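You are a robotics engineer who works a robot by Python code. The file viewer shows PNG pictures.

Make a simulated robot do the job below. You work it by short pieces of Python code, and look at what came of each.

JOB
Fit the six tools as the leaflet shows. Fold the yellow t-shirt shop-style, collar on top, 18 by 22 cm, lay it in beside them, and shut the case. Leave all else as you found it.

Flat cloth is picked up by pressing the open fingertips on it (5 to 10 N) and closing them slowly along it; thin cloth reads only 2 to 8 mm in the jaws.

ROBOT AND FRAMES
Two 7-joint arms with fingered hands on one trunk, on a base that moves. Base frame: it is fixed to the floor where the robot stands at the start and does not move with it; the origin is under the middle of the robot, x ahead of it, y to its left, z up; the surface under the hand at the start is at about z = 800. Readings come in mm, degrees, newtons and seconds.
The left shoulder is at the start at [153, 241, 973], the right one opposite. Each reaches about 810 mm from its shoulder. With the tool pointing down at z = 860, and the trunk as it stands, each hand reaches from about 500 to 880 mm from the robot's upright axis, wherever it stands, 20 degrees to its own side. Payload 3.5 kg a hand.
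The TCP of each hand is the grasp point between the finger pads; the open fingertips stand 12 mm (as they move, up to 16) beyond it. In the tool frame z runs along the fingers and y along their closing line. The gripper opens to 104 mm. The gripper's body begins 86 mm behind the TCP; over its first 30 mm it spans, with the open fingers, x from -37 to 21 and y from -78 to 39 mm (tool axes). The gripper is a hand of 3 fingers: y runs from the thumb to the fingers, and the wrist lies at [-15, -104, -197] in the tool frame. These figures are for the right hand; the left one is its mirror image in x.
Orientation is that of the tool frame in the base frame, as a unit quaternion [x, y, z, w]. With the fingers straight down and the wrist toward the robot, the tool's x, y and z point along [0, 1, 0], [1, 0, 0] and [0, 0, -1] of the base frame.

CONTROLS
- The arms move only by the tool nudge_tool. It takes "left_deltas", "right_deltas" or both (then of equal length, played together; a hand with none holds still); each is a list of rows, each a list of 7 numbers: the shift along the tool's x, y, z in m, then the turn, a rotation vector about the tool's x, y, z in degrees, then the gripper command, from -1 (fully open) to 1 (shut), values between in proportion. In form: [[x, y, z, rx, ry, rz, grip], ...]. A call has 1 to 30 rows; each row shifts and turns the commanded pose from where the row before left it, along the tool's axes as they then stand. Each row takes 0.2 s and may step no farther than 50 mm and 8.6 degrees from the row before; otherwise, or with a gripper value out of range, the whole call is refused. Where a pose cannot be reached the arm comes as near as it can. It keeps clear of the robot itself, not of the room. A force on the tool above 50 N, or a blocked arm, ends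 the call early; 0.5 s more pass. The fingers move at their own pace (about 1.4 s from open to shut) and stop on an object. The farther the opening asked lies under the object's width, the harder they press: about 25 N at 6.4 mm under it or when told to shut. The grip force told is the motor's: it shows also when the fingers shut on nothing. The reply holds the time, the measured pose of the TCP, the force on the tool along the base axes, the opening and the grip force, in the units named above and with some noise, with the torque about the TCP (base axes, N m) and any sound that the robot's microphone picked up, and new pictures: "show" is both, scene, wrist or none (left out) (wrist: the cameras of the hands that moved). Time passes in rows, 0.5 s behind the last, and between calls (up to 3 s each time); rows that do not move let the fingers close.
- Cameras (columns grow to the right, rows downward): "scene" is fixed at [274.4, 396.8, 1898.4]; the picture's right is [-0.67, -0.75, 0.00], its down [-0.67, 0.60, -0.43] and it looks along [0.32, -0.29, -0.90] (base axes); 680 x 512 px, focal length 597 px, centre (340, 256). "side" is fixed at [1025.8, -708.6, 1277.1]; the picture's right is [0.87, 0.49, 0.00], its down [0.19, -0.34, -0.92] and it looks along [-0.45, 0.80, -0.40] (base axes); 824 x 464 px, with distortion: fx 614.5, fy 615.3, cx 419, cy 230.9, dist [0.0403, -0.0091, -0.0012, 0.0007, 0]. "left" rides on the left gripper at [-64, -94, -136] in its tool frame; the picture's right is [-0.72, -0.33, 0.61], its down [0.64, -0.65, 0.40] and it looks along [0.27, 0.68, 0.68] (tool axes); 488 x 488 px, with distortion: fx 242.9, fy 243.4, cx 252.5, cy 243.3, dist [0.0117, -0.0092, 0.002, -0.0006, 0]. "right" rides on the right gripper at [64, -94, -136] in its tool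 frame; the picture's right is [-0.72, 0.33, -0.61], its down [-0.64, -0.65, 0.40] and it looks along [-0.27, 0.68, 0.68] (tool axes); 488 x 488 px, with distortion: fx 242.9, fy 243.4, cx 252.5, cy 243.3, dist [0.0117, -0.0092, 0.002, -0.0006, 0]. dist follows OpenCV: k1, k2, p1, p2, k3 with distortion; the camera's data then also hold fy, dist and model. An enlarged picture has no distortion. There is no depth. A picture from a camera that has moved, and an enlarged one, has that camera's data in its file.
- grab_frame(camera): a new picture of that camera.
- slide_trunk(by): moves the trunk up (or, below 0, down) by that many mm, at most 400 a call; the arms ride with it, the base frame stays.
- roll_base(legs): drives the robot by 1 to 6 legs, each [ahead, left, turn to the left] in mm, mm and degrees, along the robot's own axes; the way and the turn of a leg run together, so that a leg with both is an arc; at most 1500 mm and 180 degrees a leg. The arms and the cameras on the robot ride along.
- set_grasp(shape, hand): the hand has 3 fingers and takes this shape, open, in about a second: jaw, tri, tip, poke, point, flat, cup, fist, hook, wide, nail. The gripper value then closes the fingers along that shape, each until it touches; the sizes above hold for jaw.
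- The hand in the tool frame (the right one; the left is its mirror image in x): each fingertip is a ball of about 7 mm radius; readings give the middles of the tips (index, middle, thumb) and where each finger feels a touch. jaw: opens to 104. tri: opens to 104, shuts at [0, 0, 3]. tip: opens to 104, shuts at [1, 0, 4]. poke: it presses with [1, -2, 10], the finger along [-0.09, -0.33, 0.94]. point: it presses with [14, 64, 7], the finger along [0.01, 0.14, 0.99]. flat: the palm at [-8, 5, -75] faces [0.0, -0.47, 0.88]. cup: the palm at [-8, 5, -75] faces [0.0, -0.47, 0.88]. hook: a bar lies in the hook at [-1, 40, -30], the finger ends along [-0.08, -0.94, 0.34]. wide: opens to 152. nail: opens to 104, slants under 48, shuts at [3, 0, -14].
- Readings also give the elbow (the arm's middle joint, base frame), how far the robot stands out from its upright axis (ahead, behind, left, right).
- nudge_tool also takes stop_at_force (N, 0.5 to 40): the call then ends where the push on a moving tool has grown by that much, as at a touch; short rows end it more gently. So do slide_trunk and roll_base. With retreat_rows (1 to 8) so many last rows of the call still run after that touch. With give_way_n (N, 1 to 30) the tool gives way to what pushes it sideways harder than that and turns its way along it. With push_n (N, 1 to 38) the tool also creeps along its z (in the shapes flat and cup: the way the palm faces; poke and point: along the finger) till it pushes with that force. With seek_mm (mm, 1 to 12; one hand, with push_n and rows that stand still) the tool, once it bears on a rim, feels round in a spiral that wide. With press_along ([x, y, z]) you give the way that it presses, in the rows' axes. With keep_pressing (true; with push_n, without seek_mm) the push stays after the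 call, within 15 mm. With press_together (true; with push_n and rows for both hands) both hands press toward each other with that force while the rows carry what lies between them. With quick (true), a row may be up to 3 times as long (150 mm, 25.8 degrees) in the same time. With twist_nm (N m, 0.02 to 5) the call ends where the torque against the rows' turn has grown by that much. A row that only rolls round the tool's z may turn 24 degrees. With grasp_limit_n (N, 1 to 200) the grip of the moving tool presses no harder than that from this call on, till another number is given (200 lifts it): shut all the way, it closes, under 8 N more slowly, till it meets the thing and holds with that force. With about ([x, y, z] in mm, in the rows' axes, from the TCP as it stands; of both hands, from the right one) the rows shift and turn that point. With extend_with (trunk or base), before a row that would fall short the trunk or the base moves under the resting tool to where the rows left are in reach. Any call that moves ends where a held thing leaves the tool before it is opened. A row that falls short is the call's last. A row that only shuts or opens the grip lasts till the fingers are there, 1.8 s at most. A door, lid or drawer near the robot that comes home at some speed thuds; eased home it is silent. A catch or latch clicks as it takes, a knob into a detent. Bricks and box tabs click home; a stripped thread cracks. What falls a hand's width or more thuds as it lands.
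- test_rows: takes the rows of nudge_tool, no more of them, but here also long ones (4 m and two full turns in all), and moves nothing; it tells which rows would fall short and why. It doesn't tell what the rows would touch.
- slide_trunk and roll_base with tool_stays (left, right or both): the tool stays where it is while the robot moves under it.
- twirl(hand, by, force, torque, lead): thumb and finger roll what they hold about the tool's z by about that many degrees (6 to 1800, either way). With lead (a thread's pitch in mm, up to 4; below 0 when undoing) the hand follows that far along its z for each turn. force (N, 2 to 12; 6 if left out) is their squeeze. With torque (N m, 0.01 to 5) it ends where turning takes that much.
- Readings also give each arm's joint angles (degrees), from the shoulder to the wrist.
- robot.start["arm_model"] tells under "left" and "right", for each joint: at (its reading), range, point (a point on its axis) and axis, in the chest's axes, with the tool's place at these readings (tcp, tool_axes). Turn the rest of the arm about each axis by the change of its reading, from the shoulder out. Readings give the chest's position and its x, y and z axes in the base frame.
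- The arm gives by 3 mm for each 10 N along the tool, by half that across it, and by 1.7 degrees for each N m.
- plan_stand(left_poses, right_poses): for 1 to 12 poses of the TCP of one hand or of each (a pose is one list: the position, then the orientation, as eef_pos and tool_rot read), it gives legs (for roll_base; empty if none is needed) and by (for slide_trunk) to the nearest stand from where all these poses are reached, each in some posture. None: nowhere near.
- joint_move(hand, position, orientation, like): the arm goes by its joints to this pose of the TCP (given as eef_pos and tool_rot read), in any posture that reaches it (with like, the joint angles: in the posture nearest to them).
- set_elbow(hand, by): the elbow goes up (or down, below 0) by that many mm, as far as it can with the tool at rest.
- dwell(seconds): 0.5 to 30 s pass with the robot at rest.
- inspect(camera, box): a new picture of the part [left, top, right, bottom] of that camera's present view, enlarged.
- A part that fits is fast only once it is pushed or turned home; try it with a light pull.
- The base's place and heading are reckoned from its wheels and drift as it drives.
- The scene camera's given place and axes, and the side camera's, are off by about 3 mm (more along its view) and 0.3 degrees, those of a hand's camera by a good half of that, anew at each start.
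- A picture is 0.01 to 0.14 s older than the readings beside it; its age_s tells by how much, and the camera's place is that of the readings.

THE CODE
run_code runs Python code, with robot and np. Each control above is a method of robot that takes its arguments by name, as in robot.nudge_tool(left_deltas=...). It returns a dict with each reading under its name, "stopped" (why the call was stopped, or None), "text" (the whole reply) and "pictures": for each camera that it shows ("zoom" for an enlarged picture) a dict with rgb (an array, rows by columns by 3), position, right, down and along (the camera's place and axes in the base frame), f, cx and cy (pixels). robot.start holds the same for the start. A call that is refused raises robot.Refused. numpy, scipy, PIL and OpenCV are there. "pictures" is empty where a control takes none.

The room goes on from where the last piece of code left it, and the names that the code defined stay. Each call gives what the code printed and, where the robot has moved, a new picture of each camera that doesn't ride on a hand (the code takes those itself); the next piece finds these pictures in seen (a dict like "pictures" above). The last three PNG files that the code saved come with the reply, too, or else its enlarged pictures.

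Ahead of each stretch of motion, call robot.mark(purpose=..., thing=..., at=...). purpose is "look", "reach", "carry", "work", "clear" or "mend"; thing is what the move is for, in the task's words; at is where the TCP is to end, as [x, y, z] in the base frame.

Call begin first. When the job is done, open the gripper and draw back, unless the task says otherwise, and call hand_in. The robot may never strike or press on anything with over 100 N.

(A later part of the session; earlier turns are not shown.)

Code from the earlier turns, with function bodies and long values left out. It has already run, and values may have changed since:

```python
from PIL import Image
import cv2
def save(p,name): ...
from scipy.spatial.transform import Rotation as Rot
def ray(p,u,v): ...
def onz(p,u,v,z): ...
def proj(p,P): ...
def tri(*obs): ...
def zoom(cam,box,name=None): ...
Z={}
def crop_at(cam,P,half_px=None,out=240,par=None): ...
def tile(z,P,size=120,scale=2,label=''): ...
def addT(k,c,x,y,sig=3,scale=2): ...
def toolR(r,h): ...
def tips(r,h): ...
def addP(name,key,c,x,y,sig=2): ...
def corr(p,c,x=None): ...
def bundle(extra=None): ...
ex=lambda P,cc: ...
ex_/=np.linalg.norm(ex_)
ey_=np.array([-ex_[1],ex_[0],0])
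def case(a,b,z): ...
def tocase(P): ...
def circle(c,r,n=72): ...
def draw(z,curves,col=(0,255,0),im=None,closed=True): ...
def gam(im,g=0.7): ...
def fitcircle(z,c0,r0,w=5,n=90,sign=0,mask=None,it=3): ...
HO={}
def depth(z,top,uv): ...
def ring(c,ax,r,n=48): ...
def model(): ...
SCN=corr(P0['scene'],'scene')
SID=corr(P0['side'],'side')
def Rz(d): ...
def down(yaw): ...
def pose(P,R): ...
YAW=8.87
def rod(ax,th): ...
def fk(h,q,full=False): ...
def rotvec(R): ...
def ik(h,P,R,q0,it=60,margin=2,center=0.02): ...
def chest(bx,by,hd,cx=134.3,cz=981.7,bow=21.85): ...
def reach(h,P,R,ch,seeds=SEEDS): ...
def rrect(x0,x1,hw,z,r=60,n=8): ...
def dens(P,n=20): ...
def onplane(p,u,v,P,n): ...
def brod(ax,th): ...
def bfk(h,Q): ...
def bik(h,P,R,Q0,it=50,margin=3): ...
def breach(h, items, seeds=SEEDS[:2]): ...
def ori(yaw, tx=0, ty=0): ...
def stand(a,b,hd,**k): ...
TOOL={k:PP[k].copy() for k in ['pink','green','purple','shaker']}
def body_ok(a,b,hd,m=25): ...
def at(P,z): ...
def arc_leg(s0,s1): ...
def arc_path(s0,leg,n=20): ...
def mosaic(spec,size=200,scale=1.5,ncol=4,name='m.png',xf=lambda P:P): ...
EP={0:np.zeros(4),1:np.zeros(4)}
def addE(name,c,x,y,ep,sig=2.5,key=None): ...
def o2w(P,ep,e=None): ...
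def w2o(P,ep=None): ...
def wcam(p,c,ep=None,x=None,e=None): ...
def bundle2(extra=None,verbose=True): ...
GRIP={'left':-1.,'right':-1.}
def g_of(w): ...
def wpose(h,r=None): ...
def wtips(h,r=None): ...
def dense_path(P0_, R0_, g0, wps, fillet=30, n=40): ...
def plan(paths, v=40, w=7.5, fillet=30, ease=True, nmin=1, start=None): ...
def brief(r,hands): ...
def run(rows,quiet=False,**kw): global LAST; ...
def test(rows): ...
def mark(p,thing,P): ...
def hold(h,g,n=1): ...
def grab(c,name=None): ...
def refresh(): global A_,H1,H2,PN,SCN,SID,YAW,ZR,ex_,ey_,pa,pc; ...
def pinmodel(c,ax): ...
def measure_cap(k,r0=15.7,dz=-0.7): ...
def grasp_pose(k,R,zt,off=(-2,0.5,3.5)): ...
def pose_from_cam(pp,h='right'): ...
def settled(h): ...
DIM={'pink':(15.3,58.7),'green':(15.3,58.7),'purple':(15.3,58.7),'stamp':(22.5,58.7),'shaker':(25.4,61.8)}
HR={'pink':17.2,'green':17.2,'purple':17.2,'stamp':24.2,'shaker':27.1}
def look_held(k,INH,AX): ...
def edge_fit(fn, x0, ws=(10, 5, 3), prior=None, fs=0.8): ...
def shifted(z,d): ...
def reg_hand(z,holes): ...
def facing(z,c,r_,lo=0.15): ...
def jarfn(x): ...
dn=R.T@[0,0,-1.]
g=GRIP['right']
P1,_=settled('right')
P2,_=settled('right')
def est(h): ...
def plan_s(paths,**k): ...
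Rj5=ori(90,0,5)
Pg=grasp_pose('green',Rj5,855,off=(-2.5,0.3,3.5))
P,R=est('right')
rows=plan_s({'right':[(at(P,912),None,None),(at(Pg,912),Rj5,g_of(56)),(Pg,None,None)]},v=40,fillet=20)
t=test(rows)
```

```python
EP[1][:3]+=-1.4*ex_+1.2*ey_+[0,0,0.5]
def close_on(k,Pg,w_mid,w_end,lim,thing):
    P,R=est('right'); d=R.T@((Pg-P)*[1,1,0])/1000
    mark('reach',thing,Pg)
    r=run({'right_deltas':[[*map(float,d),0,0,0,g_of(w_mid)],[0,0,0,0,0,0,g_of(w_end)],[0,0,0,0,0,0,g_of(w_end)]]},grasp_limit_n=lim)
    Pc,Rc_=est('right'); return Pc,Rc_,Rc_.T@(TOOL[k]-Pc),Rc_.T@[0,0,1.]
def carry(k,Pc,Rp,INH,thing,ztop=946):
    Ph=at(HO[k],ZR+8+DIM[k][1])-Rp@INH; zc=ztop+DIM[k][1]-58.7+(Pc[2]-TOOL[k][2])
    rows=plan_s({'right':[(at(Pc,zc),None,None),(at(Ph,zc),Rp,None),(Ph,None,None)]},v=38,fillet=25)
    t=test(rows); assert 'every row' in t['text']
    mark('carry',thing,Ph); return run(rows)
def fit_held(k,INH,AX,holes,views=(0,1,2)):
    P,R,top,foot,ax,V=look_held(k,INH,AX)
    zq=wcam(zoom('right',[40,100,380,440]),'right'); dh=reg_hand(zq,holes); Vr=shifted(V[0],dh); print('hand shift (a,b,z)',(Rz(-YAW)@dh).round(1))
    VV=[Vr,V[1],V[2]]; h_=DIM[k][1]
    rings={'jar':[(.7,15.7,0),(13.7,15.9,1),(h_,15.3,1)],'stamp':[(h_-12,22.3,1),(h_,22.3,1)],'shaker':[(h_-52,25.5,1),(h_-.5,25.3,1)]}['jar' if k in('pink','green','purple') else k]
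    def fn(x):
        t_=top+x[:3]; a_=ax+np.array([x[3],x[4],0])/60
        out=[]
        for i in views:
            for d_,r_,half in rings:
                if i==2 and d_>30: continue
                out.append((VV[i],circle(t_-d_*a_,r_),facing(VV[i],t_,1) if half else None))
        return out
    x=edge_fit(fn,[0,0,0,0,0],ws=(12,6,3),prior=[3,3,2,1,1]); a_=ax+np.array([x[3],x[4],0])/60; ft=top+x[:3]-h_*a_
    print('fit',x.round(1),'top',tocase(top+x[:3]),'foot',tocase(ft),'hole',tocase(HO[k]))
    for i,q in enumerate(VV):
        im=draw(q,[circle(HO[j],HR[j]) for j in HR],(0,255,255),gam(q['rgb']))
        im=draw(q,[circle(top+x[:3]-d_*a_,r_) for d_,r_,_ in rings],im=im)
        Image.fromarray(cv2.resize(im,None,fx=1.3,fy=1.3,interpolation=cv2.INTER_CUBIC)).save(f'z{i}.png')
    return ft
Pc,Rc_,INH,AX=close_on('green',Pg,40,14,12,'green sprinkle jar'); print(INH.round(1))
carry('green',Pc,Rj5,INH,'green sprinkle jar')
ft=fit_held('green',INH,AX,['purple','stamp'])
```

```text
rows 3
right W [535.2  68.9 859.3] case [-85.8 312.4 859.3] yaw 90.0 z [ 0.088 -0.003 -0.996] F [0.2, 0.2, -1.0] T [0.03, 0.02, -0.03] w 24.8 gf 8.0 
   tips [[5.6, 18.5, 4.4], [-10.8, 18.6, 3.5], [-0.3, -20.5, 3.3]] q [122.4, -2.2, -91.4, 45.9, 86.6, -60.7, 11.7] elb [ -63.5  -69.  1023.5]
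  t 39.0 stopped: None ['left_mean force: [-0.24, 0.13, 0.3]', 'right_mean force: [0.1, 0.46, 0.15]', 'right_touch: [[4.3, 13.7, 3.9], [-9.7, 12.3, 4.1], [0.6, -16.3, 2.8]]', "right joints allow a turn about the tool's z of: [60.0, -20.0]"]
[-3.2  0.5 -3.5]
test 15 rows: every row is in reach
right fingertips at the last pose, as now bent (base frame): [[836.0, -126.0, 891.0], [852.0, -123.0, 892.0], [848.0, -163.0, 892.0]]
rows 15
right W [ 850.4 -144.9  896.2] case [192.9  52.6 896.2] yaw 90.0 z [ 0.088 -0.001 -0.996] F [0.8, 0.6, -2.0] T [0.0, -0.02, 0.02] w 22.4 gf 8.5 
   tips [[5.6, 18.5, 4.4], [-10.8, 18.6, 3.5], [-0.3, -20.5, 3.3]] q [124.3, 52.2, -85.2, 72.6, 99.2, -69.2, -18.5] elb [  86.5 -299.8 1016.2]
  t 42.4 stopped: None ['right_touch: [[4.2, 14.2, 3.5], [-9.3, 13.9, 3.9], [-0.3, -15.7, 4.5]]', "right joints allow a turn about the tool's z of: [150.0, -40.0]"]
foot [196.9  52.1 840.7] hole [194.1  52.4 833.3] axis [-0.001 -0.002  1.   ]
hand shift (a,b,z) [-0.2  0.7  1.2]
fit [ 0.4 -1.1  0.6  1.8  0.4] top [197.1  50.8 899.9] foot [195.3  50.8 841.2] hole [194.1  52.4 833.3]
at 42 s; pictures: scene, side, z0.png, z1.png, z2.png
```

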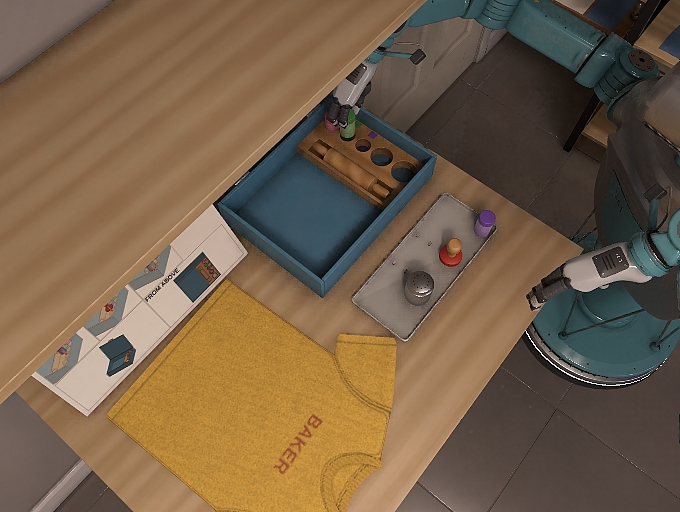

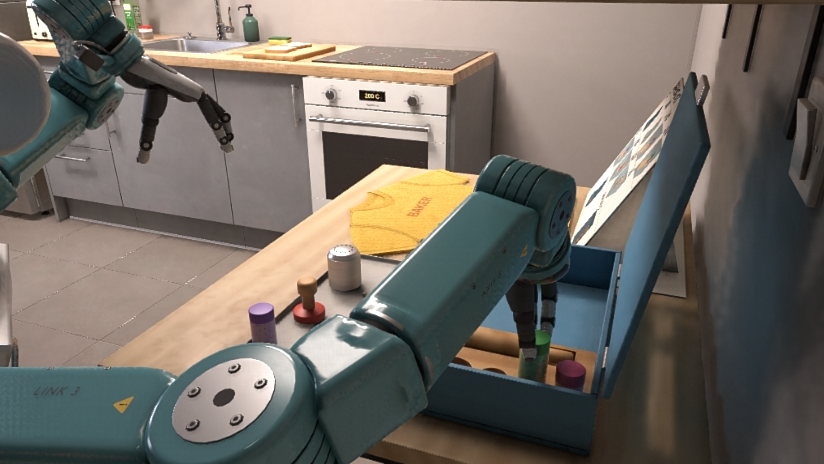

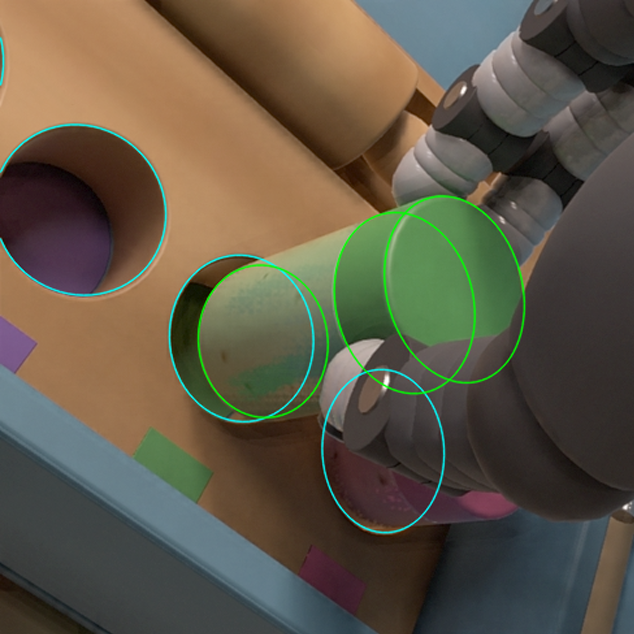

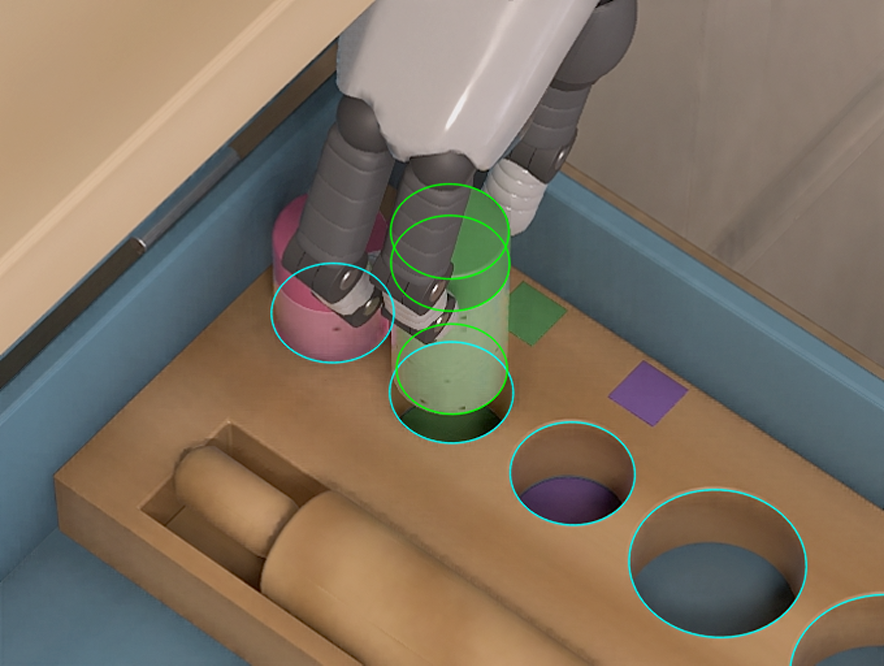

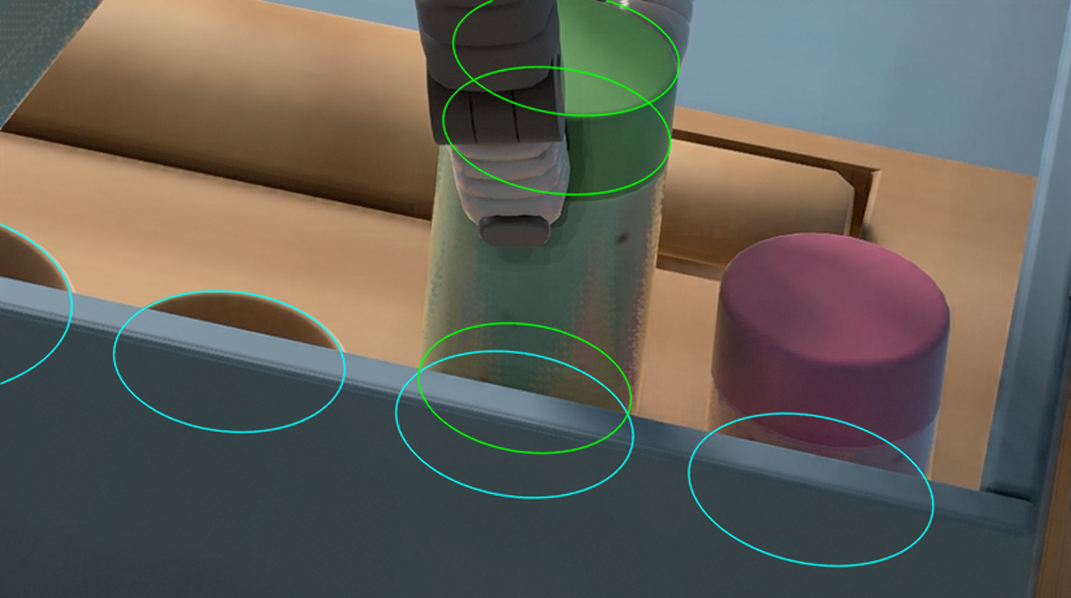

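```python
def insert(k,ft,thing,depth_z=808.3,f=5):
    P,R=est('right'); d=(HO[k]-ft)*[1,1,0]; Pt=P+d; D=ft[2]-depth_z
    mark('carry',thing,Pt-[0,0,D])
    rows=plan_s({'right':[(Pt-[0,0,4.5],None,None),(Pt-[0,0,D+4],None,None)]},v=5,ease=False,fillet=1)
    r=run(rows,stop_at_force=f); got=P[2]-est('right')[0][2]; print('descent',round(got,1),'expected',round(D,1)); return abs(got-D)<3
ok=insert('green',ft+0.6*ex_,'green sprinkle jar')
assert ok
Rj0=ori(90,0,0)
Pg=grasp_pose('purple',Rj0,855,off=(-2.5,0.3,3.5))
def release_and_reach(Pg,Rg,w_rel,w_open,thing,zc=912):
    run(hold('right',g_of(w_rel)),quiet=True)
    P,R=est('right')
    rows=plan_s({'right':[(at(P,zc),None,None),(at(Pg,zc),Rg,g_of(w_open)),(Pg,None,None)]},v=40,fillet=20)
    t=test(rows); assert 'every row' in t['text']
    mark('reach',thing,Pg); r=run(rows); print('err',(est('right')[0]-Pg).round(1))
release_and_reach(Pg,Rj0,42,54,'purple sprinkle jar')
z=zoom('right',[140,200,290,350]); Zg=wcam(z,'right'); 
Image.fromarray(draw(Zg,[circle(TOOL['purple']-[0,0,.7],15.7),circle(TOOL['purple']-[0,0,58.7],15.3)])).save('z0.png')
```

```text
rows 8
right W [ 846.8 -143.3  864.2] case [189.5  54.8 864.2] yaw 90.0 z [ 0.088 -0.001 -0.996] F [-0.2, -0.8, 1.4] T [-0.01, 0.03, 0.02] w 23.7 gf 10.9 
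   tips [[5.6, 18.5, 4.4], [-10.8, 18.6, 3.5], [-0.3, -20.5, 3.3]] q [120.2, 53.6, -85.1, 75.6, 97.5, -65.4, -17.5] elb [  89.4 -305.  1000.9]
  t 44.8 stopped: stopped in row 8 (right hand): the force on the tool changed by as much as was asked; the commanded pose now lies on the row's line, as far along as the tool got ['right_touch: [[5.1, 14.4, 3.8], [-9.5, 14.1, 4.5], [0.2, -16.3, 3.0]]', "right joints allow a turn about the tool's z of: [150.0, -40.0]", "stopped in row 8 (right hand): the force on the tool changed by as much as was asked; the commanded pose now lies on the row's line, as far along as the tool got"]
descent 32.8 expected 32.9
test 13 rows: every row is in reach
right fingertips at the last pose, as now bent (base frame): [[486.0, -178.0, 855.0], [503.0, -175.0, 855.0], [501.0, -233.0, 856.0]]
rows 13
right W [ 502.3 -205.9  859. ] case [-160.5   45.9  859. ] yaw 90.1 z [ 0.002  0.004 -1.   ] F [-0.2, 0.3, -0.7] T [-0.02, 0.0, 0.01] w 52.6 gf 0.0 
   tips [[5.8, 34.3, 3.6], [-11.6, 33.6, 4.6], [0.8, -33.9, 3.1]] q [127.9, 39.3, -87.9, 132.4, 75.4, -70.7, 61.0] elb [  68.3 -241.  1042.9]
  t 49.2 stopped: None ["right joints allow a turn about the tool's z of: [160.0, -210.0]"]
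err [ 0.1 -1.   0.8]
at 49 s; pictures: scene, side, z0.png
```

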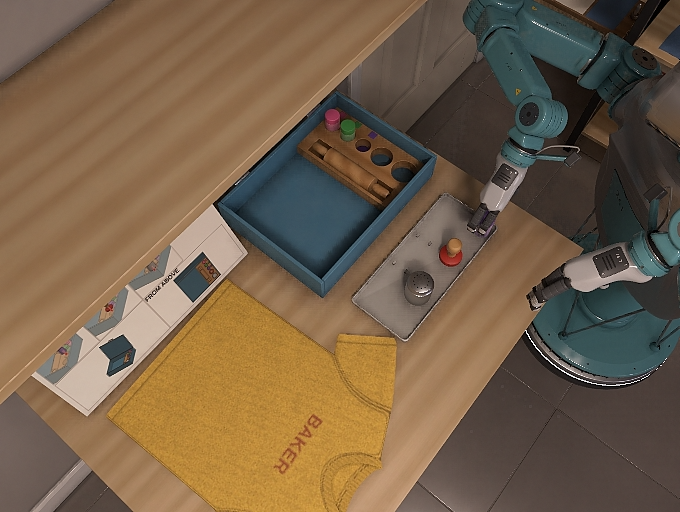

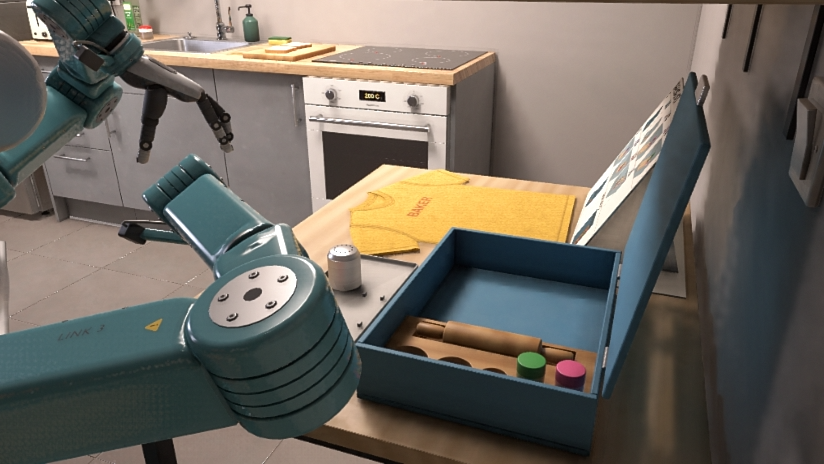

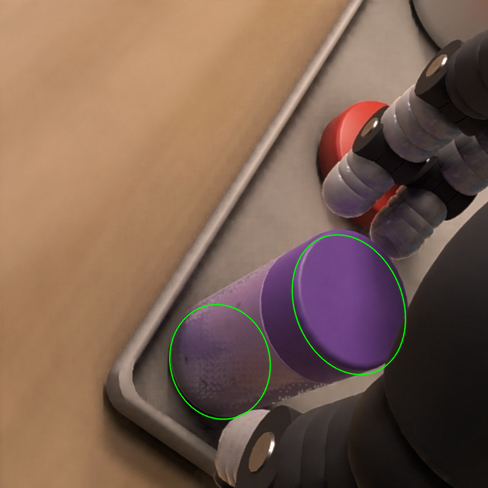

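```python
Pc,Rc_,INH,AX=close_on('purple',Pg,40,14,12,'purple sprinkle jar'); print(INH.round(1))
carry('purple',Pc,Rj0,INH,'purple sprinkle jar')
ft=fit_held('purple',INH,AX,['stamp','shaker'])
```

```text
rows 3
right W [ 502.3 -205.9  859.1] case [-160.5   45.9  859.1] yaw 90.1 z [ 0.002  0.004 -1.   ] F [0.0, -0.1, -0.4] T [-0.04, -0.01, -0.02] w 26.1 gf 8.2 
   tips [[6.8, 18.0, 3.8], [-10.8, 19.0, 4.8], [-0.4, -21.0, 2.7]] q [127.9, 39.3, -87.8, 132.4, 75.5, -70.7, 60.9] elb [  68.3 -241.  1042.9]
  t 50.6 stopped: None ['left_mean force: [0.39, -0.32, 0.01]', 'right_mean force: [0.21, -0.21, 0.04]', 'right_touch: [[3.9, 14.3, 4.2], [-7.5, 13.9, 4.3], [-1.1, -16.2, 2.6]]', "right joints allow a turn about the tool's z of: [160.0, -210.0]"]
[-2.6  1.4 -3.4]
test 13 rows: every row is in reach
right fingertips at the last pose, as now bent (base frame): [[792.0, -133.0, 890.0], [809.0, -129.0, 890.0], [804.0, -170.0, 891.0]]
rows 13
right W [ 808.1 -152.   893.7] case [149.9  52.1 893.7] yaw 90.2 z [-0.002  0.002 -1.   ] F [-0.6, -0.1, -0.2] T [0.05, 0.0, 0.02] w 23.7 gf 8.3 
   tips [[6.8, 18.0, 3.8], [-10.8, 19.0, 4.8], [-0.4, -21.0, 2.7]] q [121.2, 54.0, -80.9, 80.3, 99.6, -70.6, -10.8] elb [  88.4 -303.7 1010.3]
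  t 53.6 stopped: None ['right_touch: [[3.3, 14.3, 4.2], [-8.7, 13.7, 4.4], [-1.5, -16.1, 3.0]]', "right joints allow a turn about the tool's z of: [160.0, -50.0]"]
foot [152.4  52.7 837.9] hole [151.1  52.5 833.3] axis [0.003 0.001 1.   ]
hand shift (a,b,z) [-0.2  0.9  1.4]
fit [ 0.1 -1.2  1.2  0.3  1.4] top [152.5  51.6 897.8] foot [151.8  50.3 839.1] hole [151.1  52.5 833.3]
at 54 s; pictures: scene, side, z0.png, z1.png, z2.png
```

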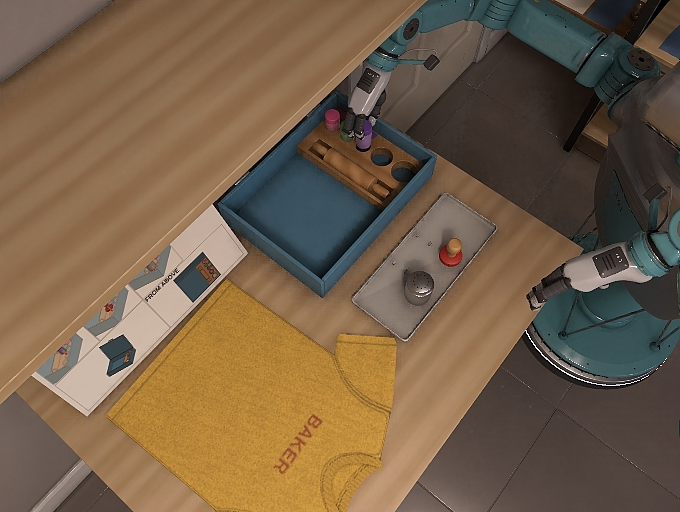

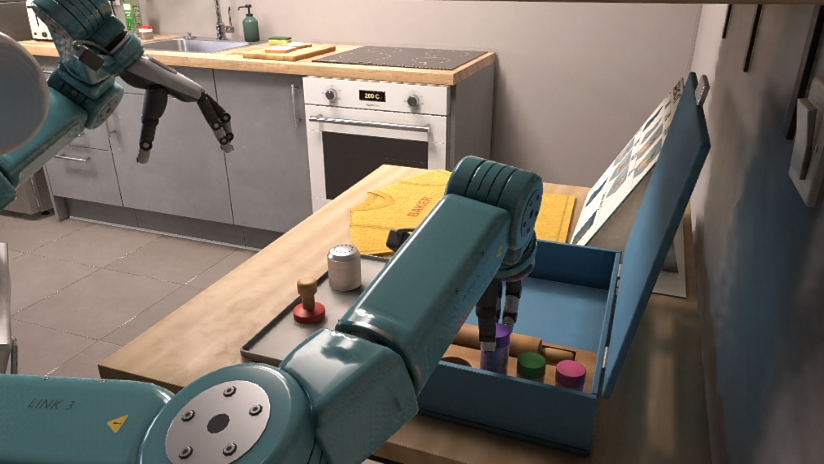

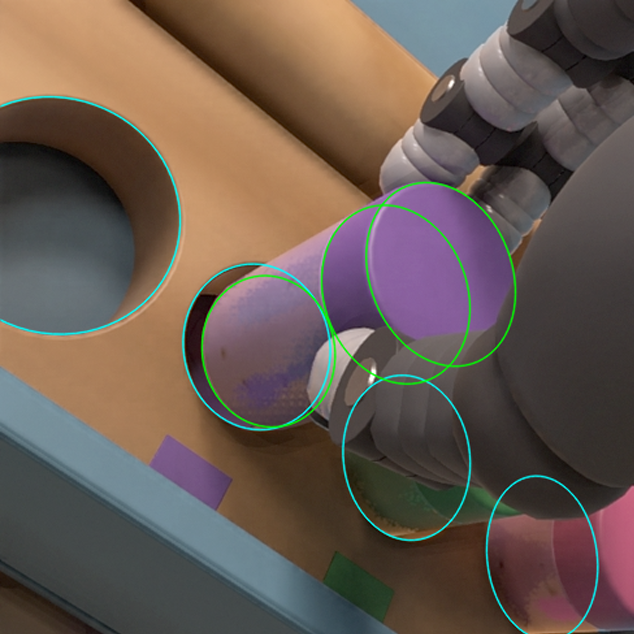

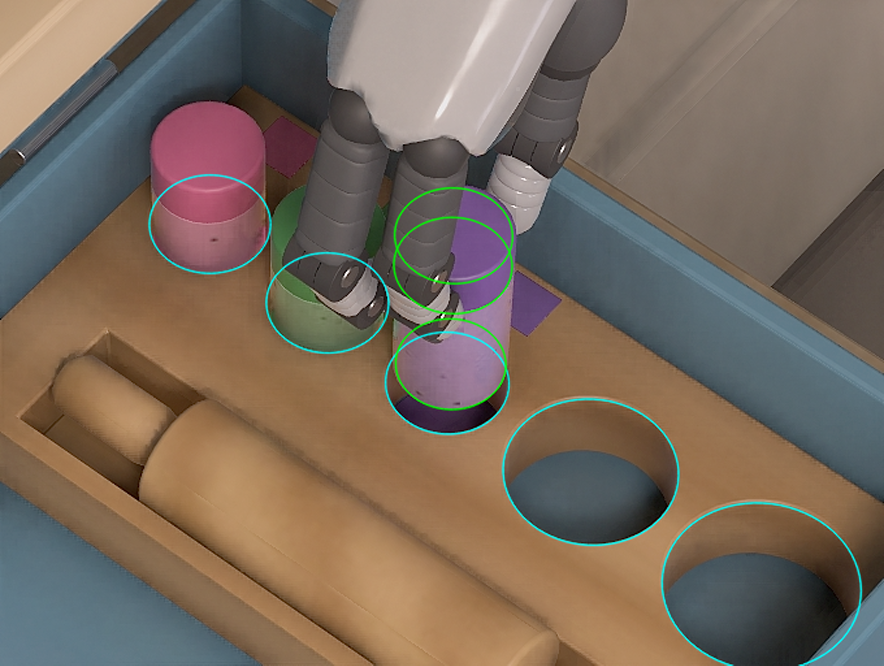

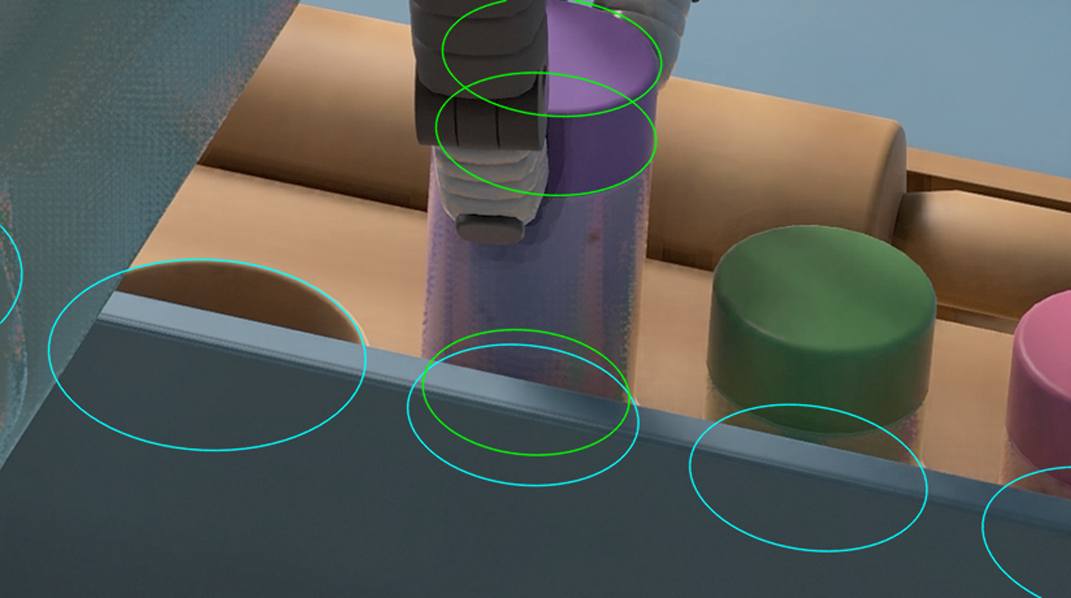

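```python
zs_=wcam(crop_at('scene',at(TOOL['stamp'],830),par=SCN),'scene'); zd_=wcam(crop_at('side',at(TOOL['stamp'],830),par=SID),'side')
c0_=TOOL['stamp']+[-2,-0.4,0]
x=edge_fit(lambda x:[(q,circle(at(c0_,zz)+[x[0],x[1],0],x[2]),m_) for q in (zs_,zd_) for zz,m_ in [(815.8,None),(804.3,facing(q,c0_,1))]],[0,0,22.3],ws=(8,4,3)); print(x)
TOOL['stamp']=c0_+[x[0],x[1],0]
im1=draw(zs_,[circle(at(TOOL['stamp'],zz),rr) for zz,rr in [(815.8,x[2]),(804.3,x[2]),(853,14.3)]],im=gam(zs_['rgb']))
im2=draw(zd_,[circle(at(TOOL['stamp'],zz),rr) for zz,rr in [(815.8,x[2]),(804.3,x[2]),(853,14.3)]],im=gam(zd_['rgb']))
Image.fromarray(im1).save('z1.png');Image.fromarray(im2).save('z2.png')
ok=insert('purple',ft+0.2*ex_+0.3*ey_,'purple sprinkle jar'); assert ok
Pg=grasp_pose('stamp',Rj0,852.5,off=(-2.5,0.5,3.5))
release_and_reach(Pg,Rj0,42,50,'cookie stamp')
z=zoom('right',[140,200,290,350]); Zg=wcam(z,'right'); 
Image.fromarray(draw(Zg,[circle(at(TOOL['stamp'],zz),rr) for zz,rr in [(815.8,x[2]),(804.3,x[2]),(853,14.3)]])).save('z0.png')
```

```text
[ 0.12157138 -0.28049602 22.61805984]
rows 8
right W [ 803.8 -149.9  862.9] case [146.   54.9 862.9] yaw 90.3 z [-0.01   0.001 -1.   ] F [0.3, 0.0, 2.9] T [0.01, 0.01, 0.01] w 24.5 gf 11.7 
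   tips [[5.5, 16.7, 4.1], [-11.4, 17.6, 4.5], [-0.8, -22.0, 3.4]] q [117.4, 54.9, -81.2, 82.5, 98.2, -67.0, -10.4] elb [  88.4 -310.9  995. ]
  t 55.7 stopped: None ['right_touch: [[4.3, 12.6, 3.8], [-8.6, 14.2, 4.1], [-1.5, -16.0, 3.6]]', "right joints allow a turn about the tool's z of: [160.0, -60.0]"]
descent 30.7 expected 30.8
test 12 rows: every row is in reach
right fingertips at the last pose, as now bent (base frame): [[489.0, -85.0, 851.0], [506.0, -81.0, 851.0], [504.0, -139.0, 852.0]]
rows 12
right W [ 504.4 -111.9  855.5] case [-144.   138.4  855.5] yaw 90.0 z [ 0.002 -0.    -1.   ] F [-0.2, -0.1, 0.4] T [-0.02, -0.01, -0.01] w 48.8 gf 0.1 
   tips [[6.7, 31.9, 3.7], [-11.0, 31.9, 4.1], [-0.1, -33.4, 3.3]] q [125.9, 28.3, -89.7, 110.6, 76.0, -66.7, 50.3] elb [  46.4 -181.  1035.3]
  t 59.7 stopped: None ["right joints allow a turn about the tool's z of: [160.0, -130.0]"]
err [ 0.6  1.9 -1. ]
at 60 s; pictures: scene, side, z1.png, z2.png, z0.png
```

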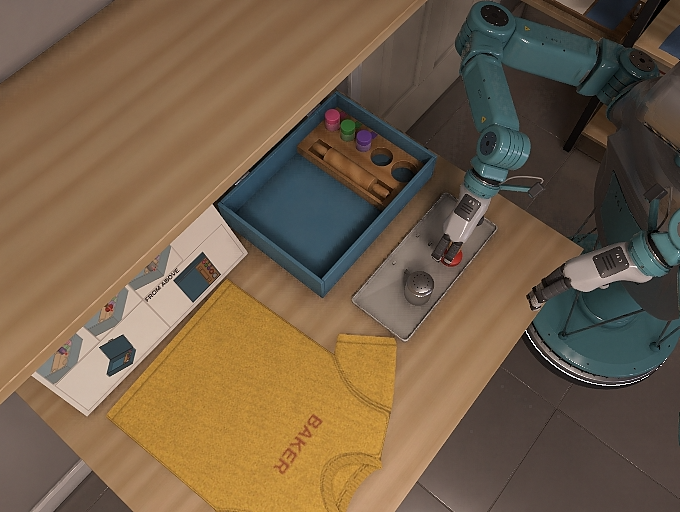

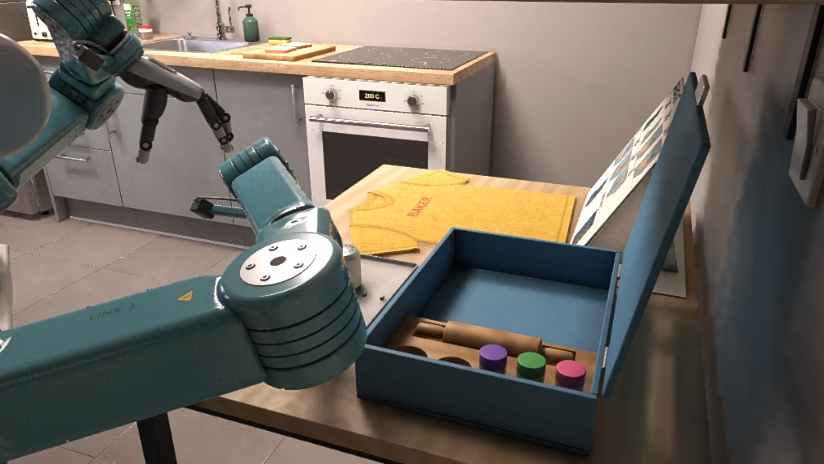

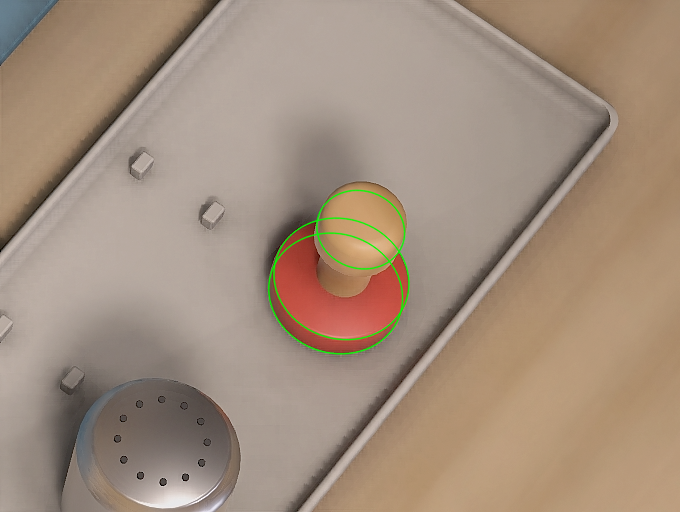

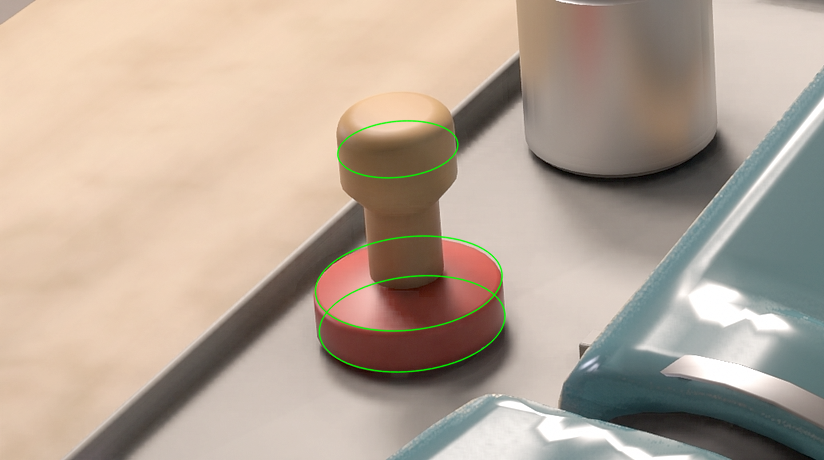

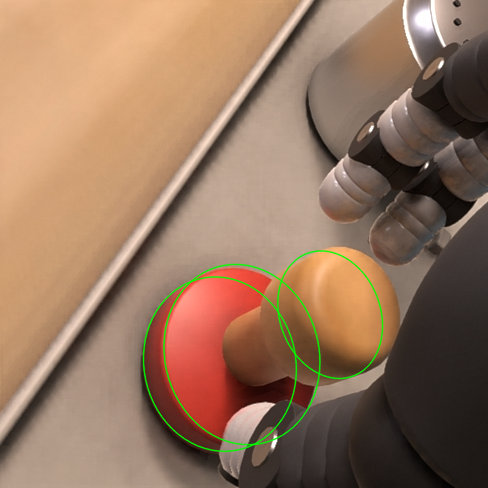

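```python
DIM['stamp']=(22.6,58.6)
Pc,Rc_,INH,AX=close_on('stamp',Pg,36,10,12,'cookie stamp'); print(INH.round(1))
carry('stamp',Pc,Rj0,INH,'cookie stamp')
ft=fit_held('stamp',INH,AX,['shaker'],views=(0,1))
```

```text
rows 3
right W [ 504.3 -113.4  855.6] case [-144.3  136.9  855.6] yaw 90.1 z [ 0.002 -0.    -1.   ] F [-0.4, -0.1, -0.9] T [0.04, 0.03, 0.01] w 20.7 gf 8.3 
   tips [[6.9, 14.8, 3.3], [-11.4, 15.6, 4.0], [-0.2, -20.4, 3.2]] q [125.9, 28.5, -89.6, 111.1, 76.0, -66.8, 50.5] elb [  52.7 -179.6 1033.9]
  t 61.4 stopped: None ['left_mean force: [-0.12, -0.18, -0.37]', 'right_mean force: [0.01, -0.07, 0.24]', 'right_touch: [[4.4, 11.1, 3.8], [-9.5, 11.1, 3.9], [-0.4, -14.0, 2.8]]', "right joints allow a turn about the tool's z of: [160.0, -130.0]"]
[-1.9  0.2 -7.8]
test 12 rows: every row is in reach
right fingertips at the last pose, as now bent (base frame): [[744.0, -147.0, 888.0], [761.0, -143.0, 888.0], [756.0, -181.0, 889.0]]
rows 12
right W [ 757.5 -163.3  893.3] case [ 98.2  48.7 893.3] yaw 90.1 z [ 0.002 -0.    -1.   ] F [-0.2, -0.5, -0.2] T [-0.03, -0.02, 0.01] w 20.6 gf 12.0 
   tips [[6.2, 14.6, 4.2], [-11.4, 15.6, 4.0], [-0.4, -18.2, 2.0]] q [121.6, 56.5, -81.2, 93.4, 96.2, -69.4, 0.6] elb [  88.6 -321.3 1006.6]
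  t 64.3 stopped: None ['right_touch: [[2.8, 10.4, 4.5], [-8.4, 10.1, 3.9], [-0.8, -14.1, 2.7]]', "right joints allow a turn about the tool's z of: [170.0, -80.0]"]
foot [101.8  48.8 843.7] hole [102.   50.6 833.3] axis [-0.  0.  1.]
hand shift (a,b,z) [-0.  -0.1 -0.2]
fit [-2.7 -0.8 -1.1 -4.4  1.4] top [ 99.   48.4 901.1] foot [103.1  46.4 842.5] hole [102.   50.6 833.3]
at 64 s; pictures: scene, side, z0.png, z1.png, z2.png
```

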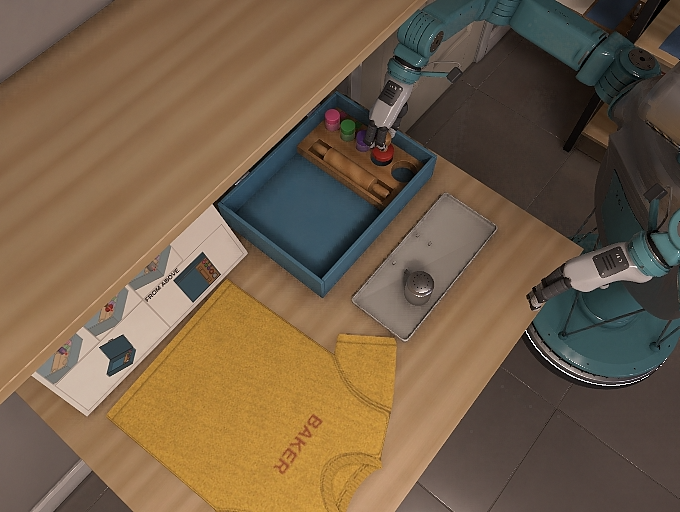

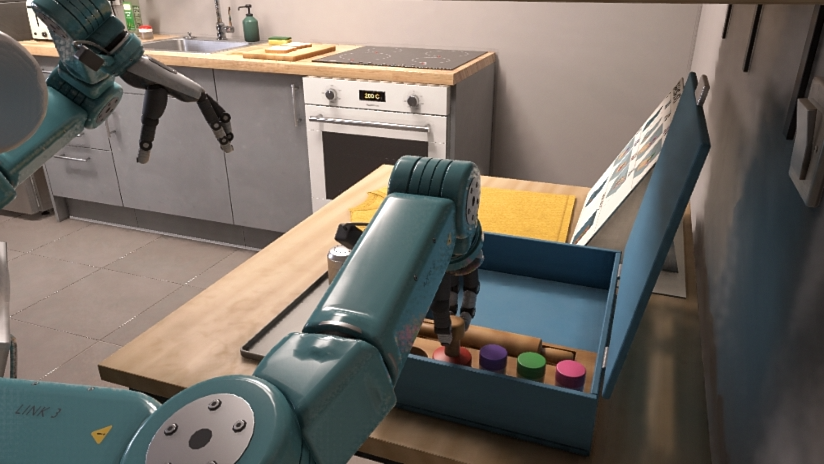

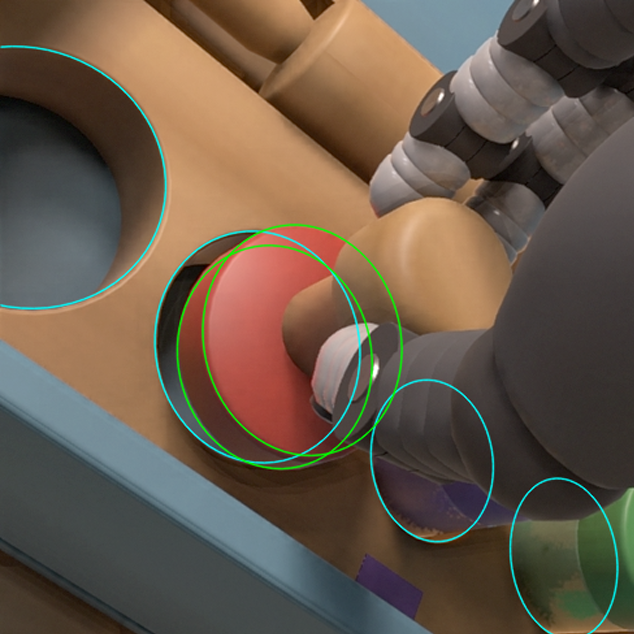

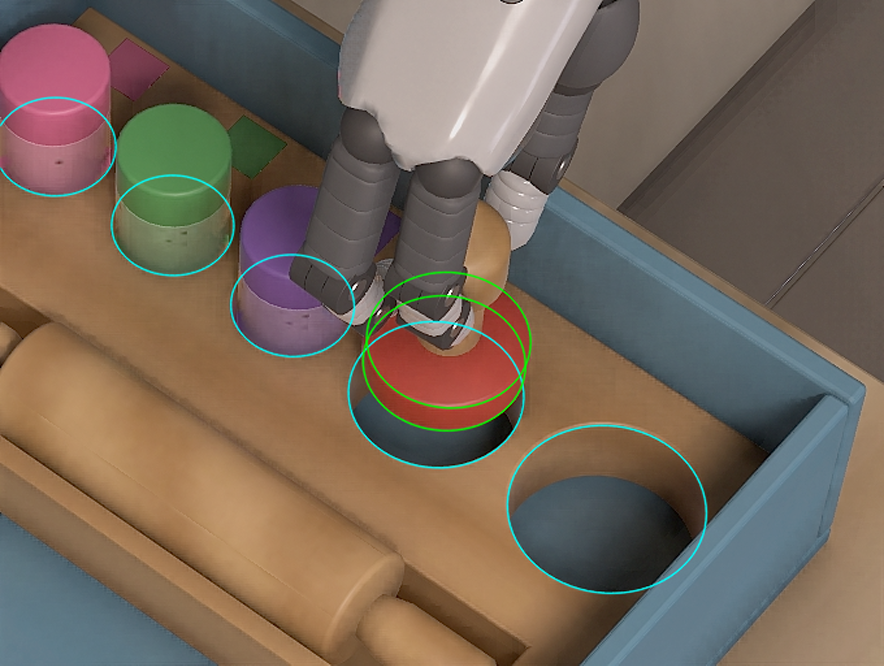

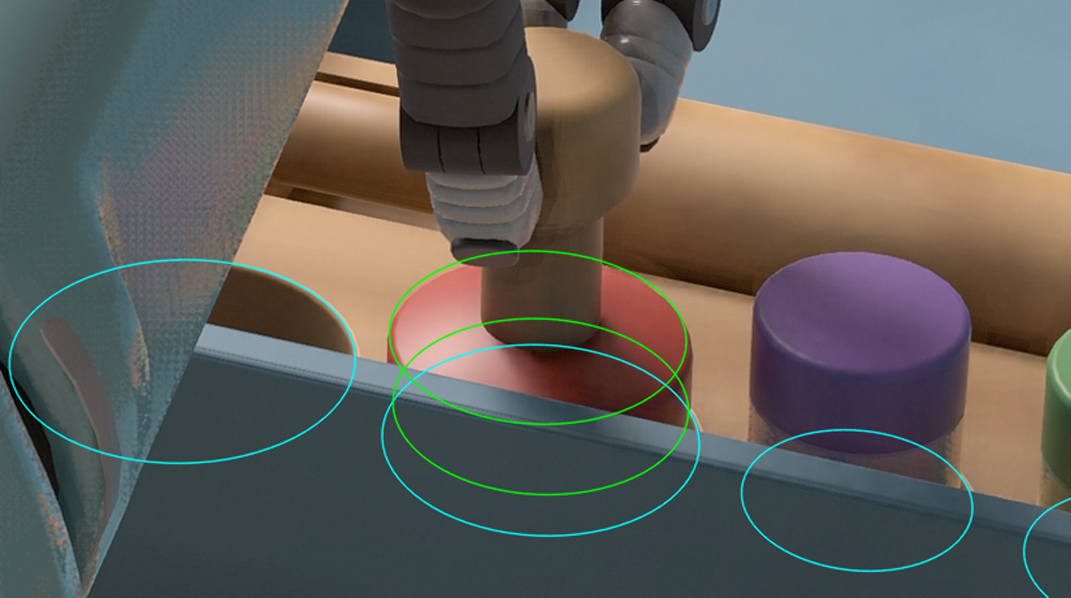

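```python
P,R,top,foot,ax,V=look_held('stamp',INH,AX)
f0=ft.copy()
def fn(x):
    c=f0+x
    return [(V[0],circle(c+[0,0,11.3],22.4),facing(V[0],c,1,-0.2)),(V[0],circle(c+[0,0,.3],22.5),facing(V[0],c,1)),(V[1],circle(c+[0,0,11.3],22.4),facing(V[1],c,1,-0.2)),(V[1],circle(c+[0,0,.3],22.5),facing(V[1],c,1)),(V[2],circle(c+[0,0,11.3],22.4),~facing(V[2],c,1,0.1))]
x=edge_fit(fn,[0,0,0],ws=(8,5,3),prior=[3,3,3]); ft2=f0+x; print(tocase(ft2))
for i,q in enumerate(V):
    im=draw(q,[circle(HO[j],HR[j]) for j in HR],(0,255,255),gam(q['rgb']))
    Image.fromarray(draw(q,[circle(ft2+[0,0,11.3],22.4),circle(ft2+[0,0,.3],22.5)],im=im)).save(f'z{i}.png')
```

```text
foot [101.8  48.8 843.7] hole [102.   50.6 833.3] axis [-0.  0.  1.]
[102.8  46.9 843.3]
at 64 s; pictures: z0.png, z1.png, z2.png
```

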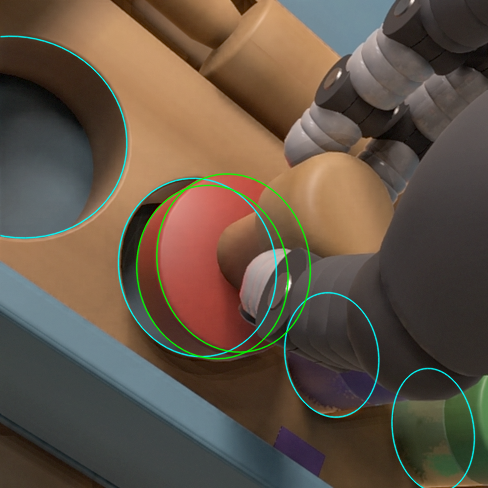

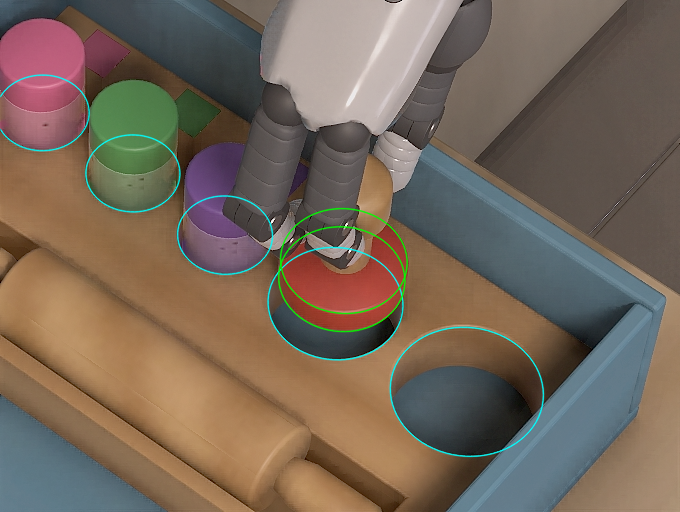

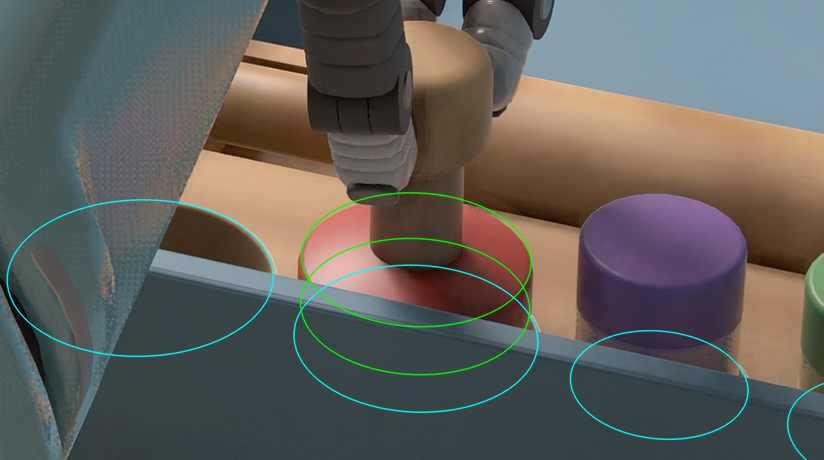

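```python
ok=insert('stamp',ft2,'cookie stamp',depth_z=807.5); print(ok)
P,R=est('right')
z=wcam(crop_at('scene',P+[0,0,25],par=SCN),'scene')
def toolgrid(z,P,R,x=0):
    im=gam(z['rgb']).copy()
    for y in range(-70,71,10):
        q=proj(z,[P+R@[x,y,-80],P+R@[x,y,10]]); cv2.line(im,tuple(np.round(q[0]).astype(int)),tuple(np.round(q[1]).astype(int)),(0,255,0) if y%50 else (255,0,0),1,cv2.LINE_AA)
    for zz in range(-80,11,10):
        q=proj(z,[P+R@[x,-70,zz],P+R@[x,70,zz]]); cv2.line(im,tuple(np.round(q[0]).astype(int)),tuple(np.round(q[1]).astype(int)),(0,255,0) if zz%50 else (255,0,0),1,cv2.LINE_AA)
    return im
save(z,'z0.png')
zr=wcam(zoom('right',[170,170,400,400]),'right'); Image.fromarray(cv2.resize(toolgrid(zr,P,R),None,fx=2,fy=2)).save('z1.png')
pl_=grab('left','z2.png')
```

```text
rows 9
right W [ 756.8 -160.1  857.8] case [ 98.   52.  857.8] yaw 90.0 z [ 0.002 -0.    -1.   ] F [-0.6, 0.4, 2.1] T [0.03, -0.01, 0.02] w 21.1 gf 12.0 
   tips [[6.2, 14.6, 4.2], [-10.5, 15.7, 3.4], [-0.4, -18.2, 2.0]] q [117.2, 57.2, -81.8, 95.3, 93.4, -65.3, 1.1] elb [  91.  -323.   993.5]
  t 66.9 stopped: stopped in row 9 (right hand): the force on the tool changed by as much as was asked; the commanded pose now lies on the row's line, as far along as the tool got ['right_touch: [[4.2, 10.9, 4.0], [-9.9, 11.3, 3.1], [-0.8, -13.6, 3.2]]', "right joints allow a turn about the tool's z of: [170.0, -90.0]", "stopped in row 9 (right hand): the force on the tool changed by as much as was asked; the commanded pose now lies on the row's line, as far along as the tool got"]
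descent 35.8 expected 35.8
True
at 67 s; pictures: scene, side, z0.png, z1.png, z2.png
```

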